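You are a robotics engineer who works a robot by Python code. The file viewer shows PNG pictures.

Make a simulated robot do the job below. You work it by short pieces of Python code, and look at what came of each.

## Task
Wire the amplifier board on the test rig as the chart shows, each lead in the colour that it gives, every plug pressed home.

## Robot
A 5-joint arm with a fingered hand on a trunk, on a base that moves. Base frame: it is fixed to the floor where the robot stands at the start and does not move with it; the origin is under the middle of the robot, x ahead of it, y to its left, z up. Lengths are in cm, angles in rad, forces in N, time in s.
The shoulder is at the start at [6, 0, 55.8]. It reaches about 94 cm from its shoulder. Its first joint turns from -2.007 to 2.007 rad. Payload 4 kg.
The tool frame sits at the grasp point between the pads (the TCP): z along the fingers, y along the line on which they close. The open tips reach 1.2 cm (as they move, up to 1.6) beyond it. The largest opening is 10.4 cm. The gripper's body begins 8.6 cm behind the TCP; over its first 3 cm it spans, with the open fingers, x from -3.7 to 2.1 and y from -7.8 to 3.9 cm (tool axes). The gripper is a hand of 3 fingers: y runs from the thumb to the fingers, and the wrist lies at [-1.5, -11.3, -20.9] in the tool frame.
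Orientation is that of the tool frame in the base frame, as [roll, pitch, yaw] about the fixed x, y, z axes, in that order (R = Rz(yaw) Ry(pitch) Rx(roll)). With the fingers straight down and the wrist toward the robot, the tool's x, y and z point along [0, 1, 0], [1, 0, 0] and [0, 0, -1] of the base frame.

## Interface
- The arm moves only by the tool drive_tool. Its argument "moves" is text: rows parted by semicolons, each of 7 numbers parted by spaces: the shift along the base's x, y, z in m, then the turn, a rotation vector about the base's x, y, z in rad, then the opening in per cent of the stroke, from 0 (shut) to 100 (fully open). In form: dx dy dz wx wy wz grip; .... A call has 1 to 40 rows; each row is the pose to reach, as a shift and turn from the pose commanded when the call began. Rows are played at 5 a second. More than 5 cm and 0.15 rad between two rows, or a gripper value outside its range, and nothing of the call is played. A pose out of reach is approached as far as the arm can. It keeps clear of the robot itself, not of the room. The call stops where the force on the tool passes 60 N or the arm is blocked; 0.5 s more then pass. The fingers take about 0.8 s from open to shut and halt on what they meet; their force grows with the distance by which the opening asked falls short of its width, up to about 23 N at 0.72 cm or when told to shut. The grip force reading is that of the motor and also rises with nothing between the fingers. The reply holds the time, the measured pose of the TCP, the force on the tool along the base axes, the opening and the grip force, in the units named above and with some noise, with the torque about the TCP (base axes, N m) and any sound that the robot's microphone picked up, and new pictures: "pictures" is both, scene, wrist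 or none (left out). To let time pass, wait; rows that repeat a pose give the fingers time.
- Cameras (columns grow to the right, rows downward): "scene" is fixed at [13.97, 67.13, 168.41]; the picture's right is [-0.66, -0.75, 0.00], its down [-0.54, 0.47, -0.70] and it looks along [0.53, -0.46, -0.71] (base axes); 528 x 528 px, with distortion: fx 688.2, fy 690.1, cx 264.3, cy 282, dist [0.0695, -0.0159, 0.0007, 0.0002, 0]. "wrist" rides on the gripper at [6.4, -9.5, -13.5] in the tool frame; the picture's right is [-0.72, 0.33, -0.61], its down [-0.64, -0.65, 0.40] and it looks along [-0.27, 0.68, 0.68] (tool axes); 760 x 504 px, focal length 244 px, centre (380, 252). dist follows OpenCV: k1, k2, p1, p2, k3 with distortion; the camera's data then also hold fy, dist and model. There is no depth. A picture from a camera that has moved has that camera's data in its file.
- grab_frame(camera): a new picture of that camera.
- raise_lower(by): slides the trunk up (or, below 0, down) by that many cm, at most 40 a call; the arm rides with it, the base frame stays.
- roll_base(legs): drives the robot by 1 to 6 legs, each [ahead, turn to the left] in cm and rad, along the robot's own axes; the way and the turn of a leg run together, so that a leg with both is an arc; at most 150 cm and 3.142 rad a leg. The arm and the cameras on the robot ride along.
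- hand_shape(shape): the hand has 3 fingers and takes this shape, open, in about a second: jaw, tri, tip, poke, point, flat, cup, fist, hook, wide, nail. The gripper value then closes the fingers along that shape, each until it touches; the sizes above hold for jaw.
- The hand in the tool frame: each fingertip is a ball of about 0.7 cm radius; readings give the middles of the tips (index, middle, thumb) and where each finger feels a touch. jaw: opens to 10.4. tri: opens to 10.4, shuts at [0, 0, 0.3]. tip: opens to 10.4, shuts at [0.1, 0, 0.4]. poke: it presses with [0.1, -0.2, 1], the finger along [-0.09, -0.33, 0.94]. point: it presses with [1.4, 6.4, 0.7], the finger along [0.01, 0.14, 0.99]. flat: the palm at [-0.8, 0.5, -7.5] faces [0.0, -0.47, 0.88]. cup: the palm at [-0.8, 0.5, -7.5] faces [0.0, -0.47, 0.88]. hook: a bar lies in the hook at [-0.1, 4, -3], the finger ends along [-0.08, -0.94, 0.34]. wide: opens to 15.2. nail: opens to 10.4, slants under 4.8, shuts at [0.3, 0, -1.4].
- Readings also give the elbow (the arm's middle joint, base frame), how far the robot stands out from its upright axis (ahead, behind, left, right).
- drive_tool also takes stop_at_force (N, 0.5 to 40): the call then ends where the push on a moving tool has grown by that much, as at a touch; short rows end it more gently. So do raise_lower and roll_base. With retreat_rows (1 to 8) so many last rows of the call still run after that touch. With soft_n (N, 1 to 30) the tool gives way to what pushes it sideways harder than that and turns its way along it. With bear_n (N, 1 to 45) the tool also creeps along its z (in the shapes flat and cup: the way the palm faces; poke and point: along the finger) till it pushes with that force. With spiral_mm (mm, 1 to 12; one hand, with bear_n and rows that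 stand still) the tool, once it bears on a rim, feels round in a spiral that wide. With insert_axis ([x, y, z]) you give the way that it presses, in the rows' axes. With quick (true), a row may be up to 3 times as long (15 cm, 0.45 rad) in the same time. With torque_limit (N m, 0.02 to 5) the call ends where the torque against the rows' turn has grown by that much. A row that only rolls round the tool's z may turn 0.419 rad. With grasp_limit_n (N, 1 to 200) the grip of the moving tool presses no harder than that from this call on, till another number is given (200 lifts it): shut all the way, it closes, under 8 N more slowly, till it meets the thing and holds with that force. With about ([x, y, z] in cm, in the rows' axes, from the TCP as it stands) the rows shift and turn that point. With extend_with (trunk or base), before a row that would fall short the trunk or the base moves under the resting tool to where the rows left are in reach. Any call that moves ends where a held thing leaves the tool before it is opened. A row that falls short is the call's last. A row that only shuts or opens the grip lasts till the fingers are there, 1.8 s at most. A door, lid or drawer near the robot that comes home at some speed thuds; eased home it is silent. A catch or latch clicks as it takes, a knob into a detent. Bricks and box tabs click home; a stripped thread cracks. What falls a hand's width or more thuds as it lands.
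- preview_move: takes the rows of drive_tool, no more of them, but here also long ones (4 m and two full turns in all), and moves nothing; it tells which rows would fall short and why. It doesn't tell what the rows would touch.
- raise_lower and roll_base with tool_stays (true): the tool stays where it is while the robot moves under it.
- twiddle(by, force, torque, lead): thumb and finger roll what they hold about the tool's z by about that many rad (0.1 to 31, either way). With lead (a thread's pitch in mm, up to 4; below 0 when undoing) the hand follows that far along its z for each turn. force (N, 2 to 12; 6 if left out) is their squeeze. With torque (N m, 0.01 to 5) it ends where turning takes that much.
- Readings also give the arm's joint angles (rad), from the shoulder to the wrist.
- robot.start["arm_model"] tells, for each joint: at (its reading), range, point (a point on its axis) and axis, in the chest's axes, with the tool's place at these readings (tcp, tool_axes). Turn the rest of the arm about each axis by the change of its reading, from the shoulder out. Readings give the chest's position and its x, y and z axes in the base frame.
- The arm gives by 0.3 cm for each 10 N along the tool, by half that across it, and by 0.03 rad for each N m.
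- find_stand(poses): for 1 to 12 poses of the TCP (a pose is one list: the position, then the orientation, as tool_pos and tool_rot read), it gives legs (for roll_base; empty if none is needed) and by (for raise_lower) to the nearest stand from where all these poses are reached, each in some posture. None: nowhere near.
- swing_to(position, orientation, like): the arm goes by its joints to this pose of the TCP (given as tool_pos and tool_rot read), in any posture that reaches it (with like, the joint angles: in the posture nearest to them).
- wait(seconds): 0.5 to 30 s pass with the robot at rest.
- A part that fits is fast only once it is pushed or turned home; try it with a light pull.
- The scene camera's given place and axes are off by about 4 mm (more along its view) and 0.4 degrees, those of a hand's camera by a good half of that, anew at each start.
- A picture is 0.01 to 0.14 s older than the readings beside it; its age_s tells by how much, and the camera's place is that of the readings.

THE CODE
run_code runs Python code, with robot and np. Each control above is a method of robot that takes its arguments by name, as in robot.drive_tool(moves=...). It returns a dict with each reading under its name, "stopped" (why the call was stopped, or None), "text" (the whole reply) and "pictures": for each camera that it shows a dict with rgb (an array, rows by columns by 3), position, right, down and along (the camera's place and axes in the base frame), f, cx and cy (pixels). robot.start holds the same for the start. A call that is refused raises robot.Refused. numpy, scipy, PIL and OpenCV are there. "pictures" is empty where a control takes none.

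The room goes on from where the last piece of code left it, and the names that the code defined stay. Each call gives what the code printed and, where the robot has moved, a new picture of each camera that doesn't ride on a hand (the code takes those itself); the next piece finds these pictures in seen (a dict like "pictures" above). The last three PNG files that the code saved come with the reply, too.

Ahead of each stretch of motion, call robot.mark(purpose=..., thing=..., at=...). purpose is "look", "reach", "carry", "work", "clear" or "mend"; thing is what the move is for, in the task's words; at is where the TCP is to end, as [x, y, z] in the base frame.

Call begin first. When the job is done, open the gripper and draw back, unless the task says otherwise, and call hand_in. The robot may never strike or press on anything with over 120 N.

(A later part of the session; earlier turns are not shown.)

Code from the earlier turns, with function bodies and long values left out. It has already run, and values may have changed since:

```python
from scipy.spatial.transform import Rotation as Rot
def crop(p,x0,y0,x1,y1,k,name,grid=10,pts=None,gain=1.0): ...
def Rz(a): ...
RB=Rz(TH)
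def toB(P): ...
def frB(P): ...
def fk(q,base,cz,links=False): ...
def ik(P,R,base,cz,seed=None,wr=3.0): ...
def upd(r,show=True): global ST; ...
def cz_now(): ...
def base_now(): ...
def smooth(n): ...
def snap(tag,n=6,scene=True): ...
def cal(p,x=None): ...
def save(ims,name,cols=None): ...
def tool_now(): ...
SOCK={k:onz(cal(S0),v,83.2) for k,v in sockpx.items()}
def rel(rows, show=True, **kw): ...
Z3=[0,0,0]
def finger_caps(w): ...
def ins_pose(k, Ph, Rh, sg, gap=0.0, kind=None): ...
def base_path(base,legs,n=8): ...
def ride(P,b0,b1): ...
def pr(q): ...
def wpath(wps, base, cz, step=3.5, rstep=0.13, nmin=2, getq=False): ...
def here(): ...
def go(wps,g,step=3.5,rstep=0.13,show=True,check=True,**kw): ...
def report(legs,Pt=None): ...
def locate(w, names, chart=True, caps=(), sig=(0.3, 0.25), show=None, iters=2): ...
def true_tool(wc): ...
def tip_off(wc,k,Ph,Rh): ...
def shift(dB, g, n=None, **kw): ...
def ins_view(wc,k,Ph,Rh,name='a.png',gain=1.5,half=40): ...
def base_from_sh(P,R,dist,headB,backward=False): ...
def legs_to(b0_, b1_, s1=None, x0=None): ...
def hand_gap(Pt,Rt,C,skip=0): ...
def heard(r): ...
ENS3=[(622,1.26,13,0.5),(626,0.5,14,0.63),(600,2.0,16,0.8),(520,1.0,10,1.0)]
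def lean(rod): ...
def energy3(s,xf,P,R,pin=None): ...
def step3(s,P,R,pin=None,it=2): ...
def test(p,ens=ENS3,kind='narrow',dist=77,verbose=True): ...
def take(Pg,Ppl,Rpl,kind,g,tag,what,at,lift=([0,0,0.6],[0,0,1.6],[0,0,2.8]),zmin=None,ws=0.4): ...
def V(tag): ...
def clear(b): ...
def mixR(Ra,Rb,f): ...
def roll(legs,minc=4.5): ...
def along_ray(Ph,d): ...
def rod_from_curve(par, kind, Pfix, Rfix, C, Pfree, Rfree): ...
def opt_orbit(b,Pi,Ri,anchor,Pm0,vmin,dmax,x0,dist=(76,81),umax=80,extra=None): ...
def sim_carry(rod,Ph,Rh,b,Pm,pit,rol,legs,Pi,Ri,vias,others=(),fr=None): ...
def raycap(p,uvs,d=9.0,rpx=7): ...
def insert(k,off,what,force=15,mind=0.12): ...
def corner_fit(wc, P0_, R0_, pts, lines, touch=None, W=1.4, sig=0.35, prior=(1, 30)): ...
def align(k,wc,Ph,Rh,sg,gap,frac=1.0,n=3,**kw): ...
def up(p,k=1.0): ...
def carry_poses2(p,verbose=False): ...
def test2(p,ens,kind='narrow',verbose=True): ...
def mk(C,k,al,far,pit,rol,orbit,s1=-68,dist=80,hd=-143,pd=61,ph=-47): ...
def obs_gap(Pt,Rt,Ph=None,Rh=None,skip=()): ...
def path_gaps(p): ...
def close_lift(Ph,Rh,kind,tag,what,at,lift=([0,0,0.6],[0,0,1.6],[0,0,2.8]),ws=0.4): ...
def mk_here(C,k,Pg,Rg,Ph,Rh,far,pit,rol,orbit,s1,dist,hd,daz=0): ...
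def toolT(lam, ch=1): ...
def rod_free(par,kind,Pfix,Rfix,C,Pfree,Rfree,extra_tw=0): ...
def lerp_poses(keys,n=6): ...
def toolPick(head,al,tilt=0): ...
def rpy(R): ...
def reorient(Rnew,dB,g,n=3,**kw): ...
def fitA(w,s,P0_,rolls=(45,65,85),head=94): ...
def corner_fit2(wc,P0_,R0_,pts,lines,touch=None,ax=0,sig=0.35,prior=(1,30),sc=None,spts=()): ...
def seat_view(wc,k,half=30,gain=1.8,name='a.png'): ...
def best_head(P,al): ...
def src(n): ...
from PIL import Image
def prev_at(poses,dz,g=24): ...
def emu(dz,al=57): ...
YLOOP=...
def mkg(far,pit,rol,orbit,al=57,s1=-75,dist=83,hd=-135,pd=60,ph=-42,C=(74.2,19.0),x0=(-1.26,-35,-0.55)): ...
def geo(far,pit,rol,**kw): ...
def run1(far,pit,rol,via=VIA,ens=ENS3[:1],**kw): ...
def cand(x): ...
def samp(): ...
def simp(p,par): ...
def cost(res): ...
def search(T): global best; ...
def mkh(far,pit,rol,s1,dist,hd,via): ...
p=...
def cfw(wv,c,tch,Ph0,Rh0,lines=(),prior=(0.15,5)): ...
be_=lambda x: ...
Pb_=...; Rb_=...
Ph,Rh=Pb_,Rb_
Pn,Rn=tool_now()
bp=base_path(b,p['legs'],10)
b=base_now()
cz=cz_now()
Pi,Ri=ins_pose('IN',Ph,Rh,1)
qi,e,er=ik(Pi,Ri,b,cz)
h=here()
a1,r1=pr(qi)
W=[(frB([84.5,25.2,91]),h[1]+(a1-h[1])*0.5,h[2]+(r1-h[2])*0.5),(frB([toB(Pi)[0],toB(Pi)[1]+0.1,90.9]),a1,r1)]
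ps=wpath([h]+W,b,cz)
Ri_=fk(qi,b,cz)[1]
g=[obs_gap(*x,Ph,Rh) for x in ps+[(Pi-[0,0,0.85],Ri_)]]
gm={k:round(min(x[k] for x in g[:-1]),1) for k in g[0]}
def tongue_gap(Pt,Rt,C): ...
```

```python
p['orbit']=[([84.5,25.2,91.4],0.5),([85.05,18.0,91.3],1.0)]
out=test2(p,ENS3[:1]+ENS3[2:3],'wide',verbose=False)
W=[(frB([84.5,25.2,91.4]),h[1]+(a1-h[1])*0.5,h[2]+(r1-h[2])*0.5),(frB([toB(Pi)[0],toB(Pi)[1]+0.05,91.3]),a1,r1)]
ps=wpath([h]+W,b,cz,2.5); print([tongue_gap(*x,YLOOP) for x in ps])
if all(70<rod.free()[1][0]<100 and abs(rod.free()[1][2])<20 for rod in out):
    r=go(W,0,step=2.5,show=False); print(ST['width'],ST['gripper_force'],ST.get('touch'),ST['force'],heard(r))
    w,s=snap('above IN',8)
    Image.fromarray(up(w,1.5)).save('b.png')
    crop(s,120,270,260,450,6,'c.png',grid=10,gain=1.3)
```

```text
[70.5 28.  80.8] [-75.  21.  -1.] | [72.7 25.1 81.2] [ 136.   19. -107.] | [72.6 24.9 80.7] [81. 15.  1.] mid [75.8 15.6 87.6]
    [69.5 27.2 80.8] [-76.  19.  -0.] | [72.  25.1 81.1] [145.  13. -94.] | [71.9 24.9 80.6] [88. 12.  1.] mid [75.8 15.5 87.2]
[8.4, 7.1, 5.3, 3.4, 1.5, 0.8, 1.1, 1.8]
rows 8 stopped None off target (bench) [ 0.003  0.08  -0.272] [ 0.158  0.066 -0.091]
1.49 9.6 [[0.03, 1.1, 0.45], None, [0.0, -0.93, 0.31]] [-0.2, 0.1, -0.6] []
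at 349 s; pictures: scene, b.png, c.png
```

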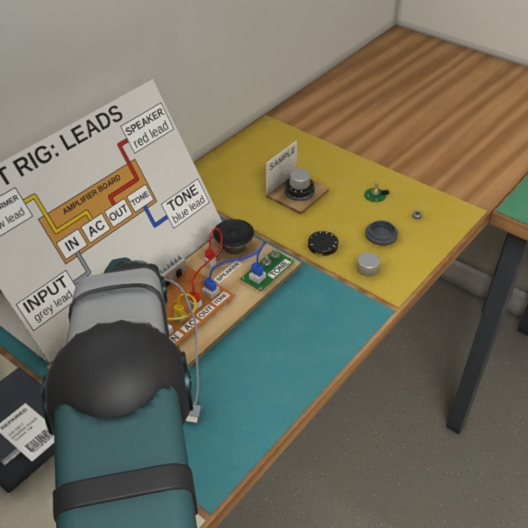

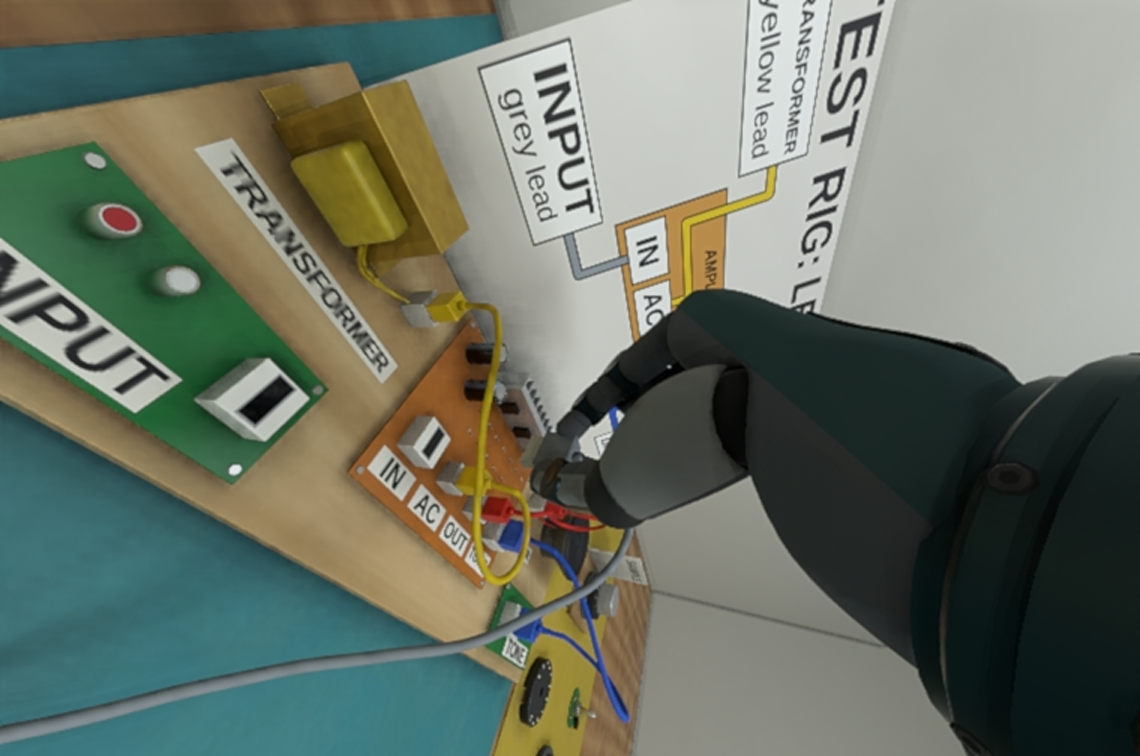

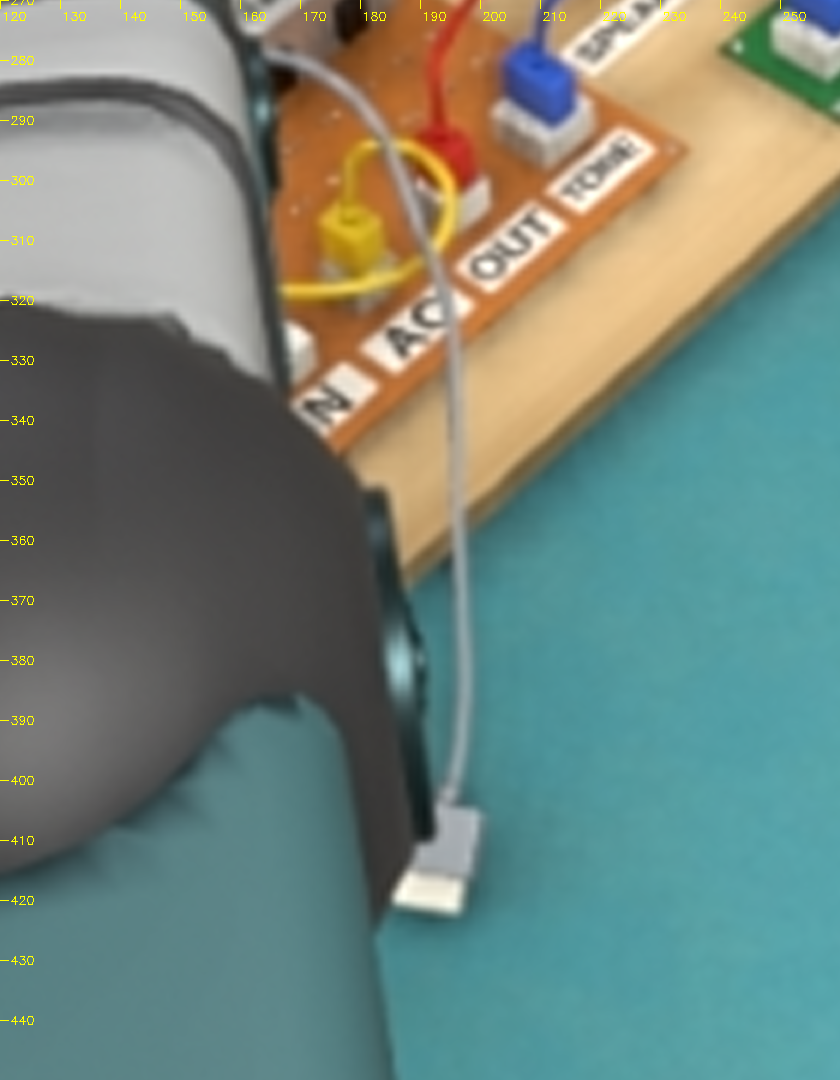

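```python
wc,obs=locate(w,['IN','INPUT'],caps=finger_caps(w))
offn,ang=tip_off(wc,'IN',Ph,Rh); print(offn,ang)
dz=1.3-offn[2]
r=shift(np.array([[-offn[0]*t,-offn[1]*t,dz*t] for t in smooth(5)]),0,show=False); print(r['stopped'],ST['width'],ST['gripper_force'],ST.get('touch'),ST['force'],heard(r))
w,s=snap('hover IN',8)
wc,obs=locate(w,['IN','INPUT'],caps=finger_caps(w),show='b.png')
ins_view(wc,'IN',Ph,Rh,gain=1.8); print(tip_off(wc,'IN',Ph,Rh))
Image.fromarray(up(w,1.5)).save('c.png')
```

```text
view shift (bench) [ 0.122 -0.079  0.013] turn [ 0.134 -0.044  0.009] res {'s_IN': [-0.2, 0.3], 's_INPUT': [0.2, -0.1], 'c_RIG': [0.1, -0.0], 'c_yl': [-0.1, -0.0], 'c_IN': [0.1, 0.1], 'c_inp': [-0.1, -0.1], 'c_grey': [0.1, -0.0]}
[0.103 0.036 6.012] [ 0.329 -0.131  0.19 ]
None 1.49 9.9 [[-0.01, 1.07, 0.4], None, [0.07, -0.95, 0.26]] [0.4, 0.8, -0.7] []
view shift (bench) [ 0.163 -0.056 -0.006] turn [0.12  0.068 0.066] res {'s_IN': [-0.4, 0.3], 's_INPUT': [0.2, -0.1], 'c_RIG': [0.0, -0.1], 'c_yl': [-0.1, -0.0], 'c_IN': [0.1, 0.1], 'c_inp': [-0.0, -0.1], 'c_grey': [0.1, 0.0]}
(array([-0.07 ,  0.067,  1.42 ]), array([ 0.364, -0.111,  0.094]))
at 351 s; pictures: scene, b.png, a.png, c.png
```

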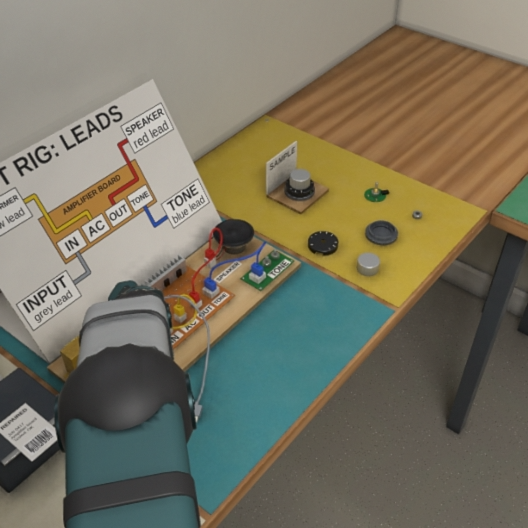

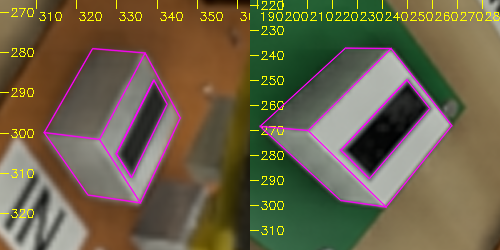

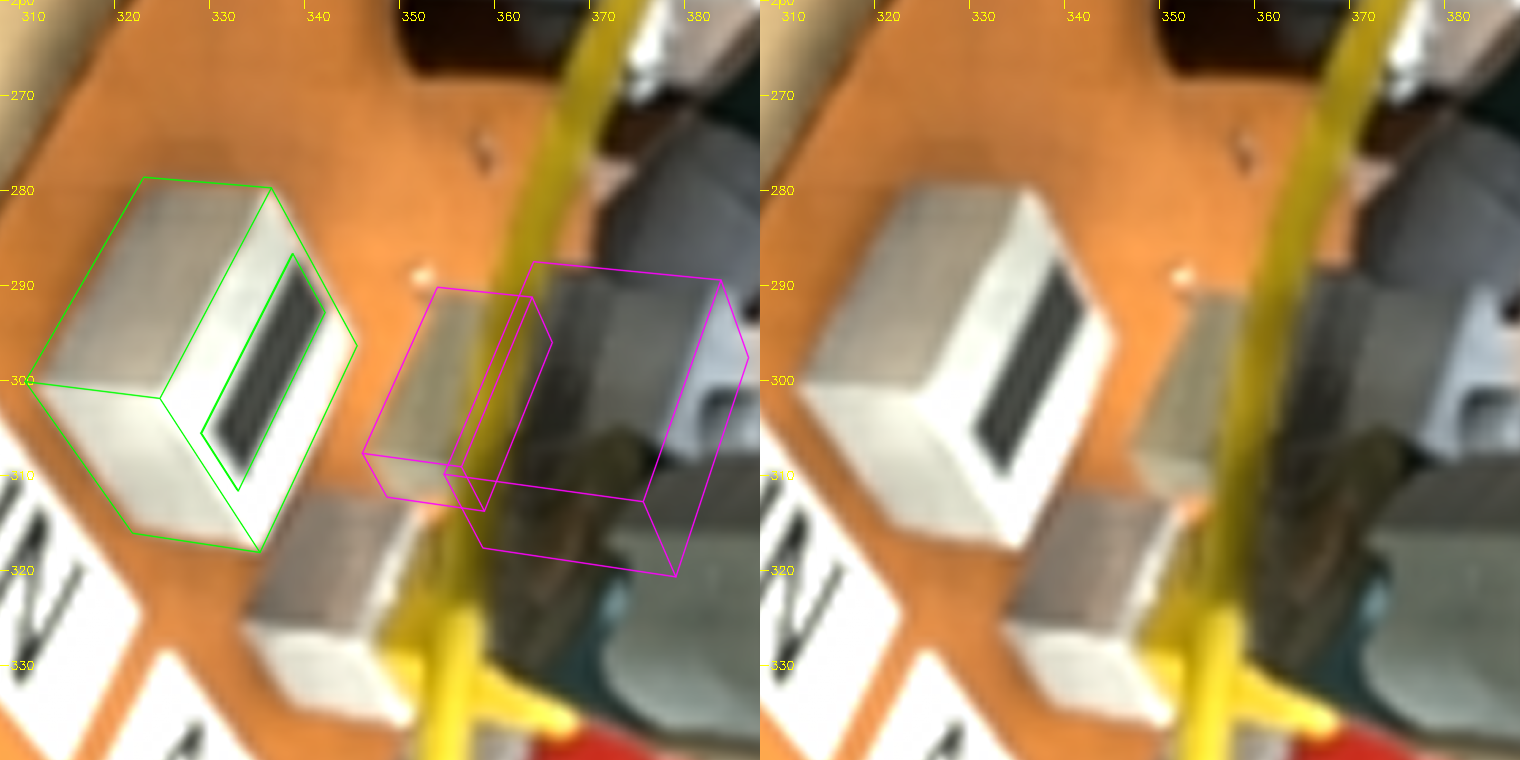

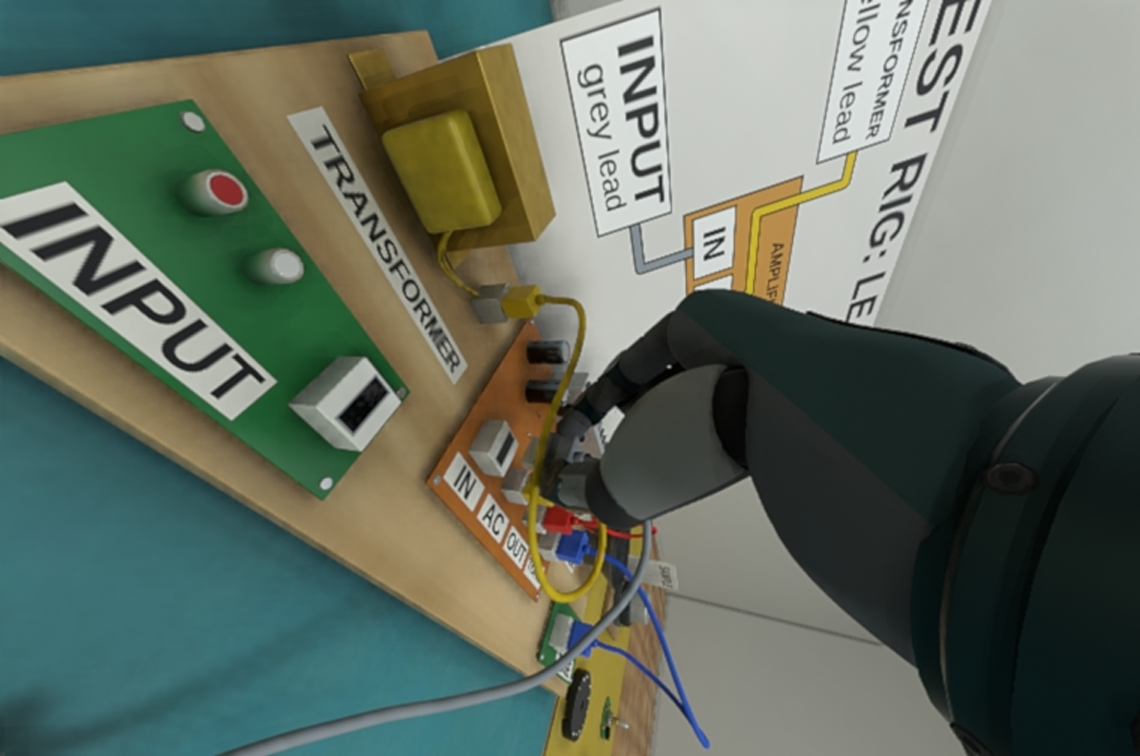

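```python
r=align('IN',wc,Ph,Rh,1,0.35); print(ST['width'],ST['gripper_force'],ST.get('touch'),ST['force'])
w,s=snap('near IN',8,scene=False)
wc,obs=locate(w,['IN','INPUT'],caps=finger_caps(w)+raycap(cal(w),[(351,303),(354,297),(352,308),(356,293),(358,300),(362,288)]),show='b.png')
ins_view(wc,'IN',Ph,Rh,gain=1.8,half=32); print(tip_off(wc,'IN',Ph,Rh))
```

```text
align by [ 0.068 -0.059 -1.073] [-0.212 -0.014  0.137] left [ 0.17  -0.097  0.231]
1.49 10.2 [[-0.03, 1.11, 0.46], None, [-0.01, -0.88, 0.31]] [-0.2, -0.3, 0.5]
view shift (bench) [ 0.056 -0.161 -0.061] turn [0.16  0.135 0.002] res {'s_IN': [-1.0, 0.5], 's_INPUT': [0.3, -0.2], 'c_RIG': [0.0, -0.1], 'c_yl': [-0.1, -0.0], 'c_IN': [0.1, 0.1], 'c_inp': [-0.0, -0.1], 'c_grey': [0.1, 0.0]}
(array([-0.009,  0.026,  0.353]), array([ 0.37 , -0.107,  0.081]))
at 352 s; pictures: scene, b.png, a.png
```

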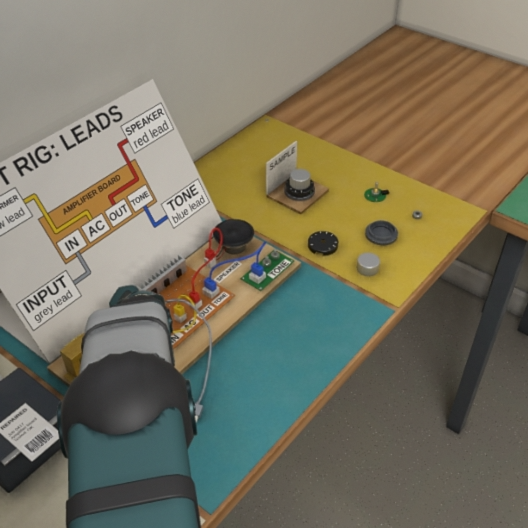

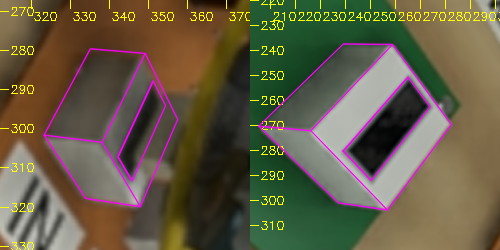

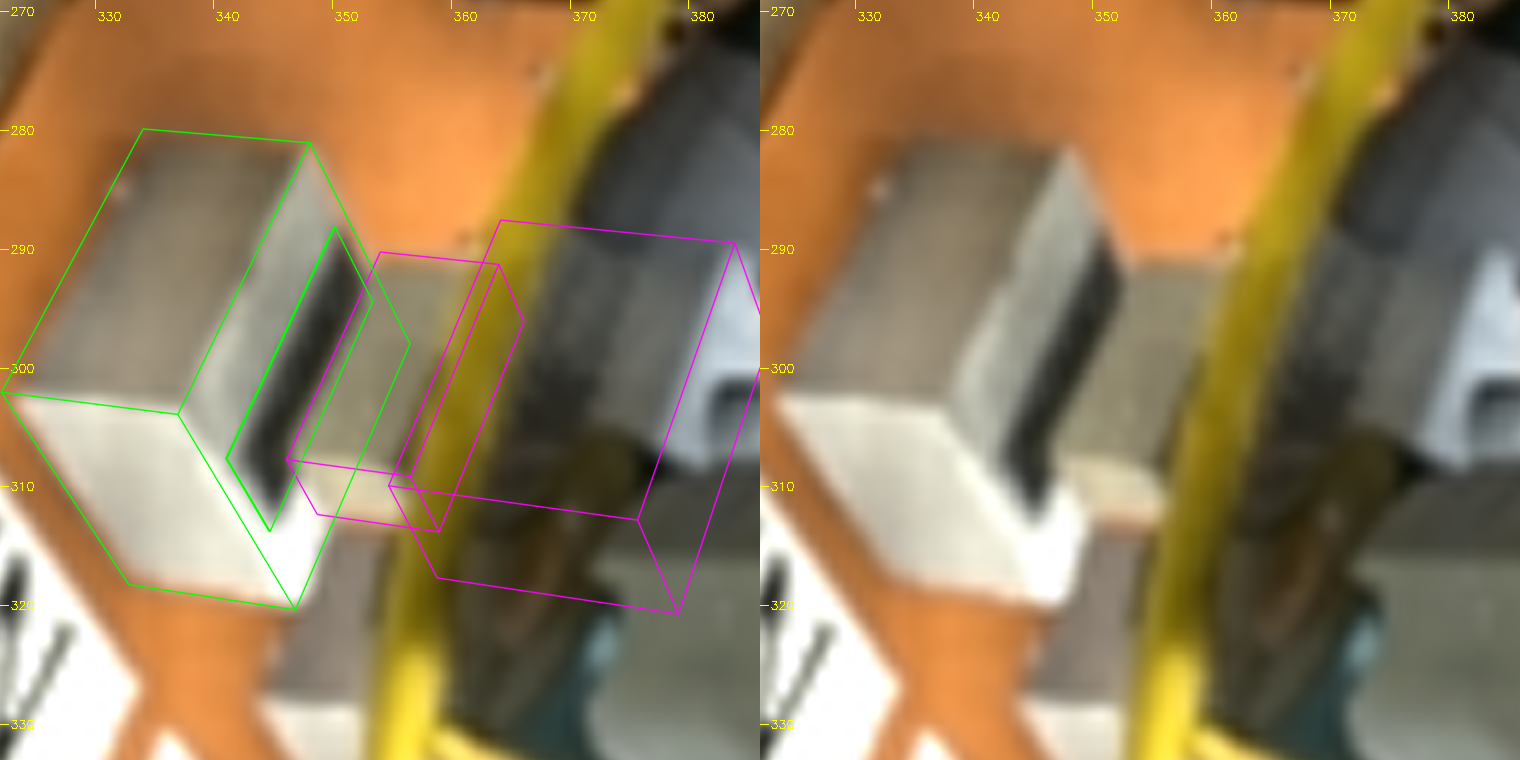

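```python
off=np.array([-0.04,0.06,0.35]); P0i=tool_now()[0]
robot.mark(purpose='work',thing='grey plug into the IN socket',at=[float(x) for x in P0i-[0,0,off[2]+0.85]])
zs=np.arange(0.12,off[2]+0.95,0.15)
r=rel([(frB([-off[0],-off[1],-z]),Z3,0) for z in zs],show=False,stop_at_force=6)
d=toB(tool_now()[0]-P0i); print('entered',round(-(off[2]+d[2]),2),'moved',d,r['force'],r['torque'],heard(r),r['stopped'],r['gripper_force'],ST.get('touch'))
w,s=snap('in IN',8,scene=False)
wc,obs=locate(w,['INPUT'],caps=finger_caps(w),show='b.png')
ins_view(wc,'IN',Ph,Rh,gain=1.8,half=30); print(tip_off(wc,'IN',Ph,Rh))
```

```text
entered 0.4 moved [ 0.026 -0.046 -0.755] [0.4, 0.9, 3.5] [0.0, 0.01, 0.02] [] stopped in row 8: the force on the tool changed by as much as was asked; the commanded pose now lies on the row's line, as far along as the tool got 9.9 [[-0.03, 1.09, 0.38], None, [-0.08, -0.87, 0.28]]
view shift (bench) [ 0.099 -0.164  0.057] turn [0.134 0.166 0.038] res {'s_INPUT': [-0.0, 0.0], 'c_RIG': [-0.0, -0.0], 'c_yl': [-0.1, 0.0], 'c_IN': [0.1, 0.1], 'c_inp': [-0.0, -0.1], 'c_grey': [0.1, 0.0]}
(array([ 0.066, -0.019, -0.29 ]), array([ 0.315, -0.138,  0.09 ]))
at 354 s; pictures: scene, b.png, a.png
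```

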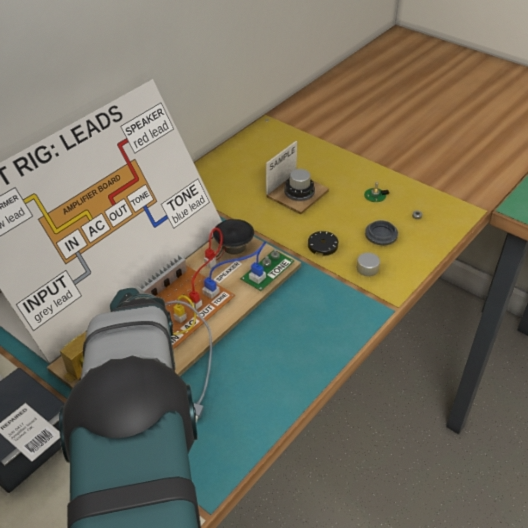

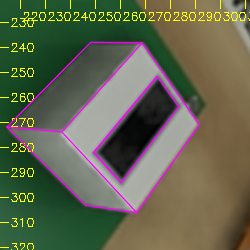

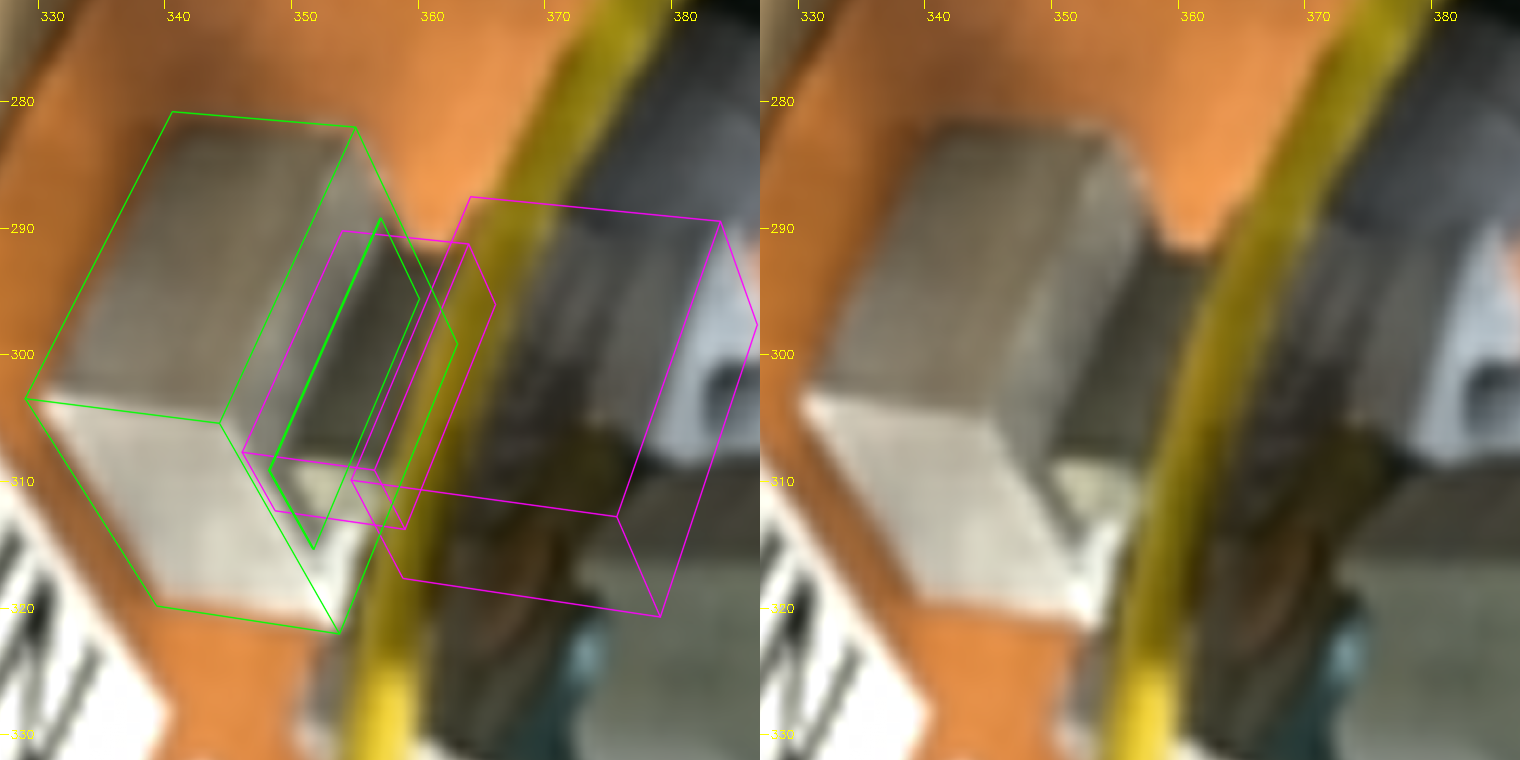

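```python
ax=frB([0,-0.08,-1.0]); ax/=np.linalg.norm(ax)
r=rel([(Z3,Z3,0)]*8,show=False,bear_n=17,insert_axis=[float(x) for x in ax],grasp_limit_n=200); hs=heard(r)
d=toB(tool_now()[0]-P0i); print('pressed to',round(-(off[2]+d[2]),2),d,r['force'],hs,r['stopped'],r['width'],r['gripper_force'],ST.get('touch'))
w,s=snap('pressed IN',8,scene=False)
wc,obs=locate(w,['INPUT'],caps=finger_caps(w))
seat_view(wc,'IN'); print(tip_off(wc,'IN',Ph,Rh))
```

```text
pressed to 0.77 [ 0.09  -0.274 -1.118] [-1.1, 5.2, 15.2] [] None 1.36 22.9 [[0.08, 1.27, 0.42], None, [-0.27, -0.8, 0.24]]
view shift (bench) [ 0.108 -0.034 -0.024] turn [ 0.167  0.109 -0.004] res {'s_INPUT': [-0.0, -0.0], 'c_RIG': [-0.0, -0.0], 'c_yl': [-0.1, 0.0], 'c_IN': [0.1, 0.1], 'c_inp': [-0.0, -0.1], 'c_grey': [0.1, 0.0]}
(array([ 0.151, -0.139, -0.716]), array([-0.052, -0.599,  0.038]))
at 356 s; pictures: scene, a.png
```

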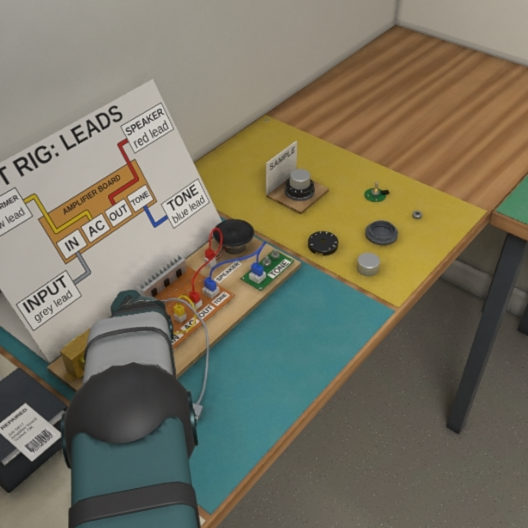

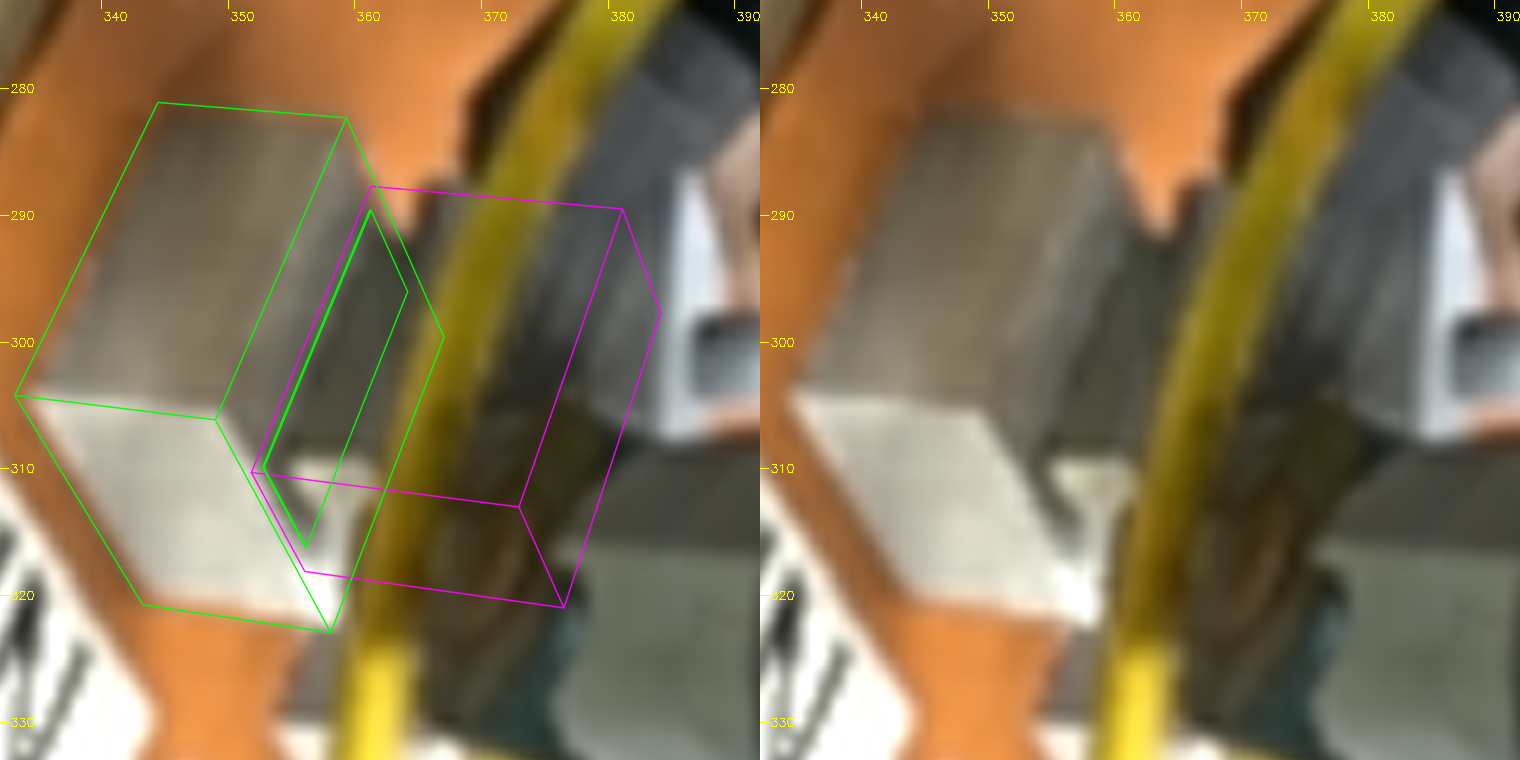

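```python
w0=V('in IN')[0]
save([crop(x,346,280,398,324,14.5,None,grid=2*2,gain=g_) for x,g_ in ((w0,2.4),(w,2.4))],'a.png',cols=2)
print(ST['fingertips'],w0['tips'],ST['torque'],toB(ST['force']))
```

```text
[[0.24, 1.5, 0.38], [-0.77, -0.25, -5.78], [-0.24, -1.28, 0.24]] [[-0.01  1.53  0.38]
 [-0.77 -0.25 -5.78]
 [-0.16 -1.37  0.31]] [-0.02, 0.01, -0.08] [-0.208  5.311 15.2  ]
at 356 s; pictures: a.png
```

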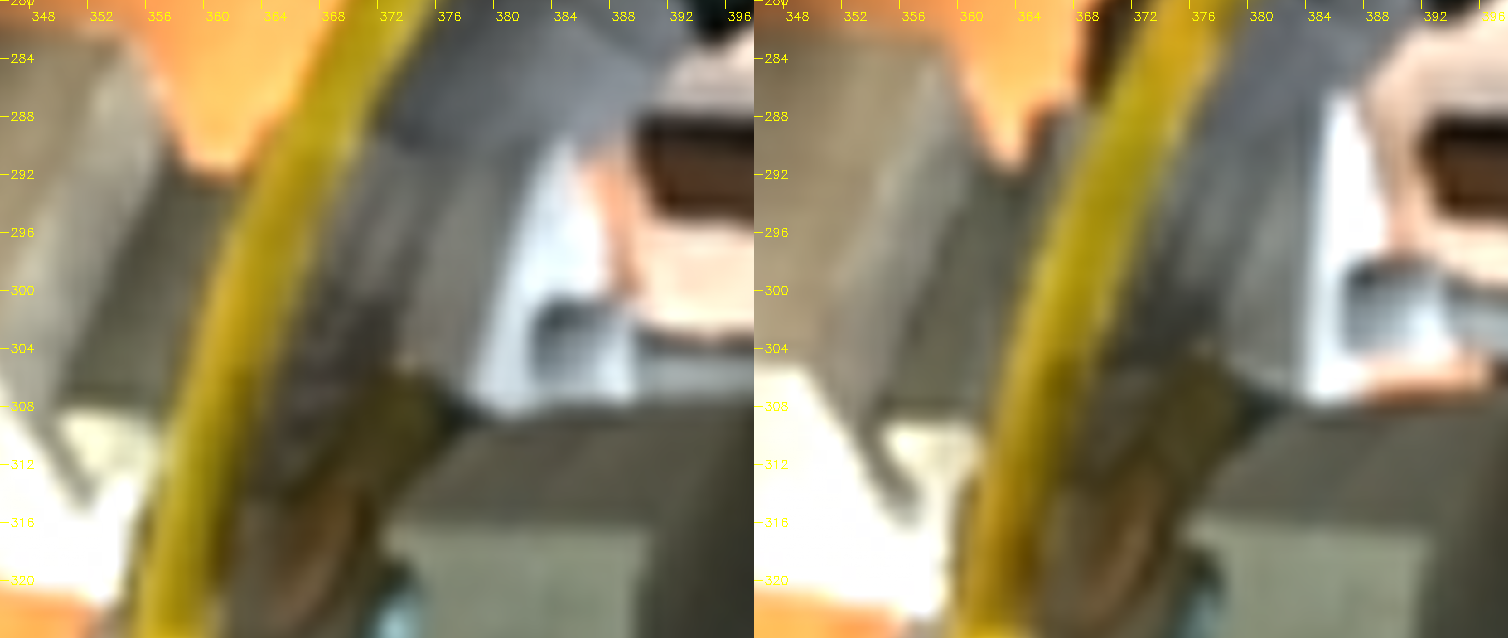

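```python
Pt,Rt=true_tool(wc)
pts=[((-1,0.5,0.8),(365.5,287.4)),((-1,0.5,-0.8),(385.4,286.5)),((-1,-0.5,-0.8),(389.8,296.5))]
lines=[((-1,0.5,-0.8),(1,0.5,-0.8),(383.9,306.9)),((0.8,0.3,1.65),(0.8,0.3,0.8),(356,309.2)),((0.8,0.3,1.65),(0.8,0.3,0.8),(361,309.3)),((-0.8,0.3,1.65),(-0.8,0.3,0.8),(363.5,291.8)),((-1,0.5,0.8),(1,0.5,0.8),(364.3,291))]
tch=[np.array(ST['touch'][0]),np.array(ST['touch'][2])]
Pc,Rc=corner_fit2(wc,Pt+Rt@Ph+[0,0,0.2],Rt@Rh,pts,lines,touch=tch,prior=(0.4,20))
print(tip_off(wc,'IN',Pc,Rc)); print(np.degrees(Rot.from_matrix(Rh.T@Rc).as_rotvec()))
ins_view(wc,'IN',Pc,Rc,gain=2.0,half=28)
Pw=Pt+Rt@Pc; Rw=Rt@Rc
print([ (toB(Pw+Rw@np.array([a,b_,1.65])-SOCK['IN'])).round(2).tolist() for a in(-0.8,0.8) for b_ in(-0.3,0.3)])
```

```text
res [ 0.1  1.7  2.4  0.5 -2.7 -2.3  1.2  0.1 -0.8  0.4 -1.6 -1.3] sd [0.07 0.08 0.04] [1.1 0.9 1.3] pose [85.295 17.139 84.227] [178.024  79.377  92.444]
touch in plug axes [[-1.15, 0.42, 0.02], [0.94, 0.19, 0.14]]
(array([-0.09 , -0.026, -0.357]), array([-0.043, 10.625, -4.407]))
[ 0.011 11.226  4.441]
[[0.67, -0.39, -0.5], [0.72, 0.21, -0.51], [-0.9, -0.26, -0.21], [-0.85, 0.33, -0.21]]
at 356 s; pictures: a.png
```

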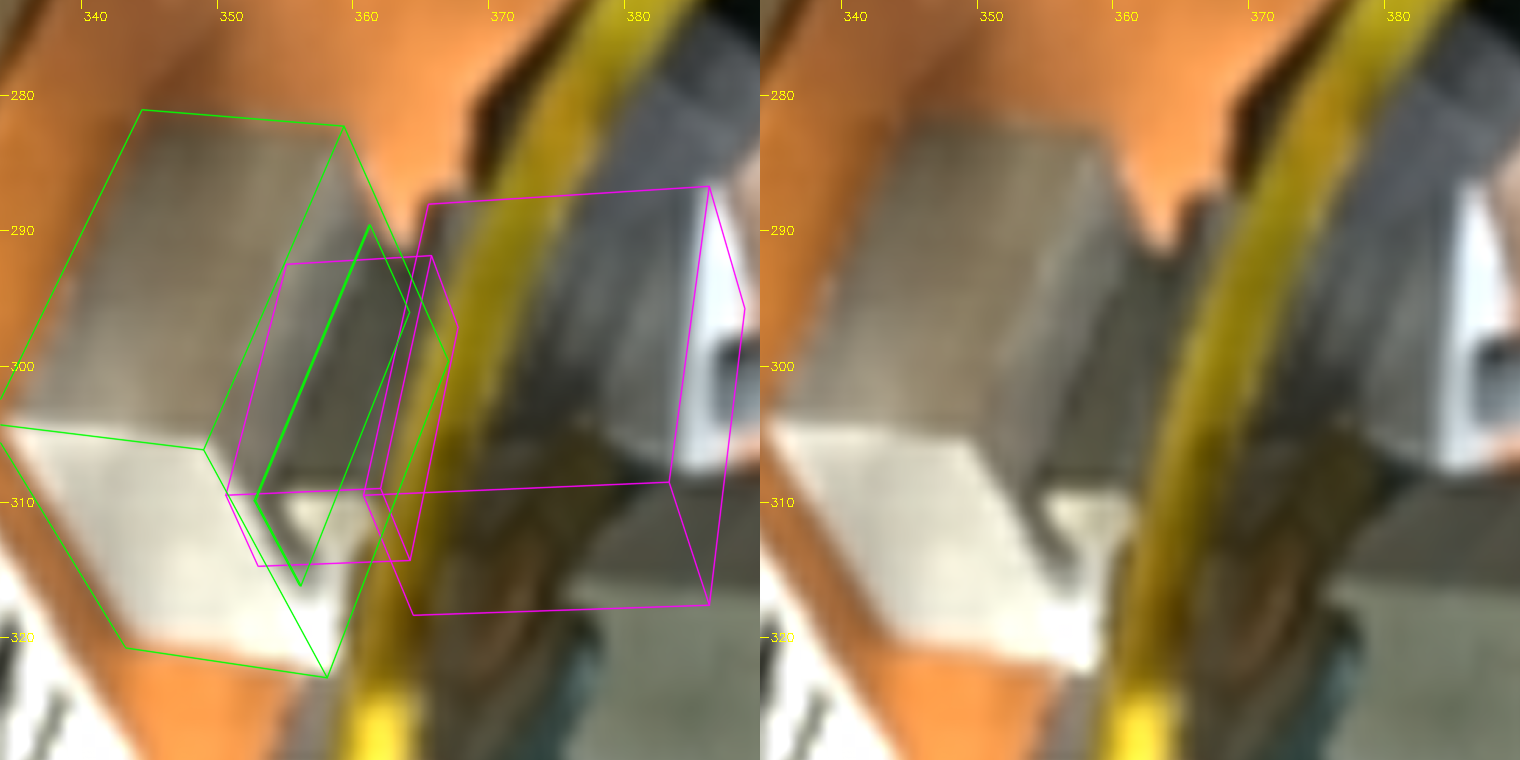

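```python
robot.mark(purpose='mend',thing='grey plug cocked in the IN socket',at=[float(x) for x in tool_now()[0]+frB([-0.3,0.12,0.3])])
r=rel([(frB(np.array([-0.3,0.14,0])*t),Z3,0) for t in (0.1,0.3,0.55,0.8,1,1)],show=False,bear_n=4,insert_axis=[0,0,-1])
d=toB(tool_now()[0]-P0i); print(d,toB(r['force']),heard(r),r['stopped'],r['width'],r['gripper_force'],ST.get('touch'),ST['fingertips'])
wp=w
w,s=snap('eased IN',8,scene=False)
wc,obs=locate(w,['INPUT'],caps=finger_caps(w)); print(tip_off(wc,'IN',Ph,Rh))
seat_view(wc,'IN',name='b.png')
save([crop(x,346,280,398,324,14.5,None,grid=2*2,gain=g_) for x,g_ in ((wp,2.4),(w,2.4))],'a.png',cols=2)
```

```text
[-0.082 -0.092 -1.097] [5.936 0.304 4.3  ] [] None 1.24 23.1 [[0.19, 1.25, 0.35], None, [-0.15, -0.72, 0.15]] [[0.23, 1.63, 0.53], [-0.77, -0.25, -5.78], [-0.23, -1.12, 0.17]]
view shift (bench) [ 0.127 -0.15   0.058] turn [ 0.163 -0.009 -0.019] res {'s_INPUT': [-0.0, -0.0], 'c_RIG': [0.0, -0.0], 'c_yl': [-0.1, 0.0], 'c_IN': [0.1, 0.1], 'c_inp': [-0.0, -0.1], 'c_grey': [0.0, 0.0]}
(array([ 0.003, -0.088, -0.578]), array([-0.273, -0.355,  0.215]))
at 357 s; pictures: scene, b.png, a.png
```

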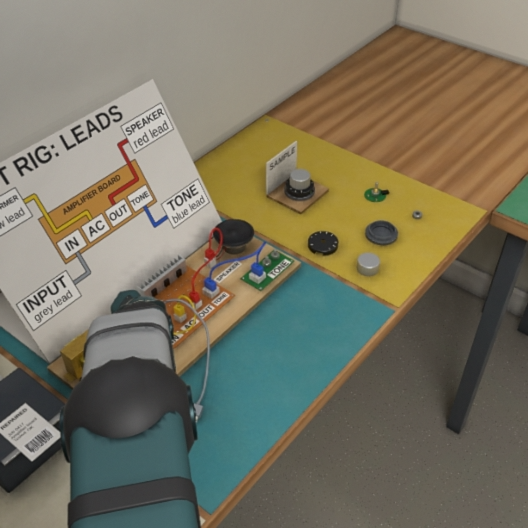

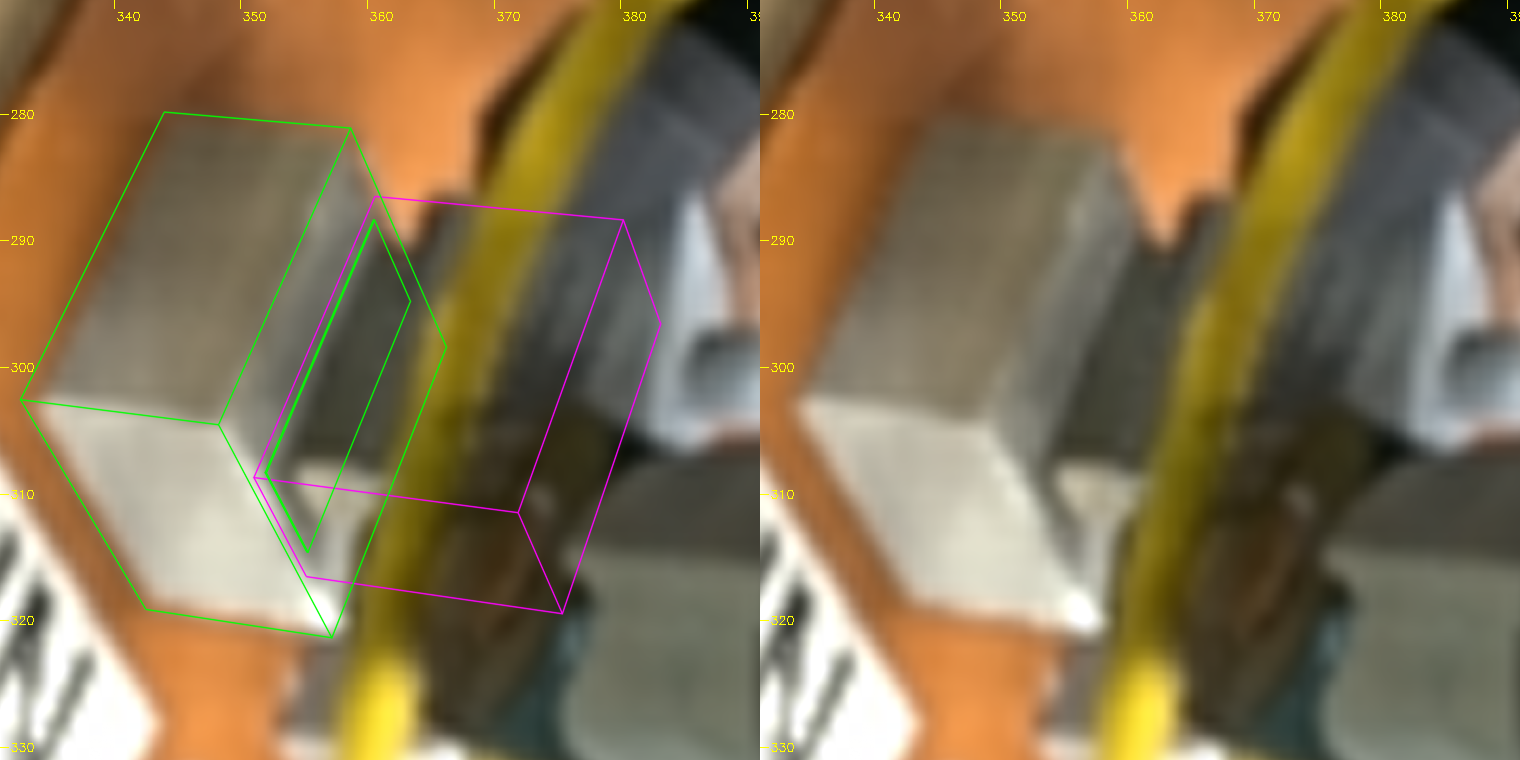

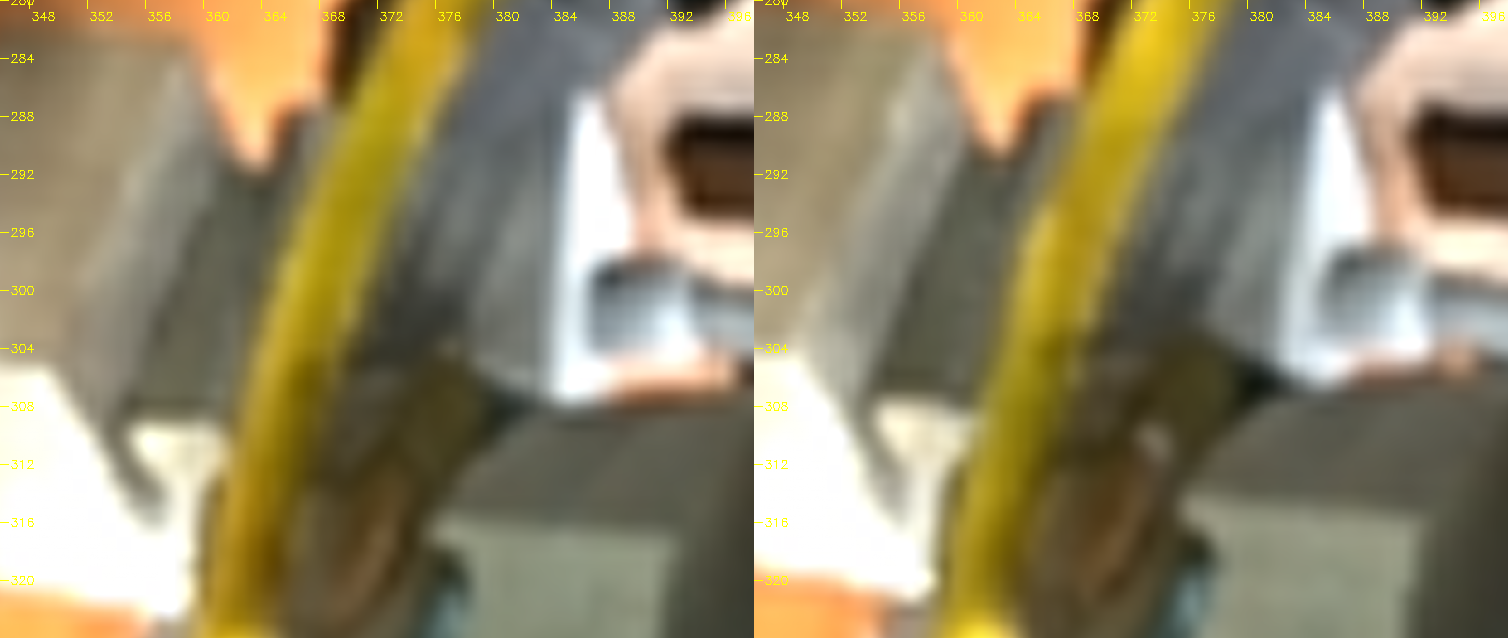

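```python
Pt,Rt=true_tool(wc)
pts=[((-1,0.5,0.8),(365.0,286.9)),((-1,0.5,-0.8),(385.2,286.2))]
lines=[((-1,0.5,-0.8),(1,0.5,-0.8),(382.1,305.5)),((-1,0.5,-0.8),(1,0.5,-0.8),(383.6,295)),((0.8,0.3,1.65),(0.8,0.3,0.8),(355,307.6)),((0.8,0.3,1.65),(0.8,0.3,0.8),(360.6,308.1)),((-0.8,0.3,1.65),(-0.8,0.3,0.8),(363.0,290.8)),((-1,0.5,0.8),(1,0.5,0.8),(363.8,290.3)),((-1,0.5,-0.8),(-1,-0.5,-0.8),(388.2,293))]
tch=[np.array(ST['touch'][0]),np.array(ST['touch'][2])]
Pd,Rd=corner_fit2(wc,Pt+Rt@Pc,Rt@Rc,pts,lines,touch=tch,prior=(0.3,10))
print(tip_off(wc,'IN',Pd,Rd))
ins_view(wc,'IN',Pd,Rd,gain=2.0,half=28)
Pw=Pt+Rt@Pd; Rw=Rt@Rd
print([ (toB(Pw+Rw@np.array([a,b_,1.65])-SOCK['IN'])).round(2).tolist() for a in(-0.8,0.8) for b_ in(-0.3,0.3)])
crop(w,346,278,398,324,24,'b.png',grid=2,gain=2.0)
```

```text
res [ 0.1 -0.1  0.6 -0.8  0.7 -0.5  1.1 -0.6 -0.3 -0.9  1.4 -0.3] sd [0.08 0.08 0.04] [1.1 0.9 1.5] pose [85.248 17.167 84.246] [-174.506   81.274   98.491]
touch in plug axes [[-1.03, 0.55, -0.04], [0.98, 0.38, -0.02]]
(array([-0.083, -0.031, -0.347]), array([-1.062,  8.662, -2.991]))
[[0.69, -0.37, -0.46], [0.72, 0.23, -0.47], [-0.89, -0.29, -0.22], [-0.86, 0.31, -0.23]]
at 357 s; pictures: a.png, b.png
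```

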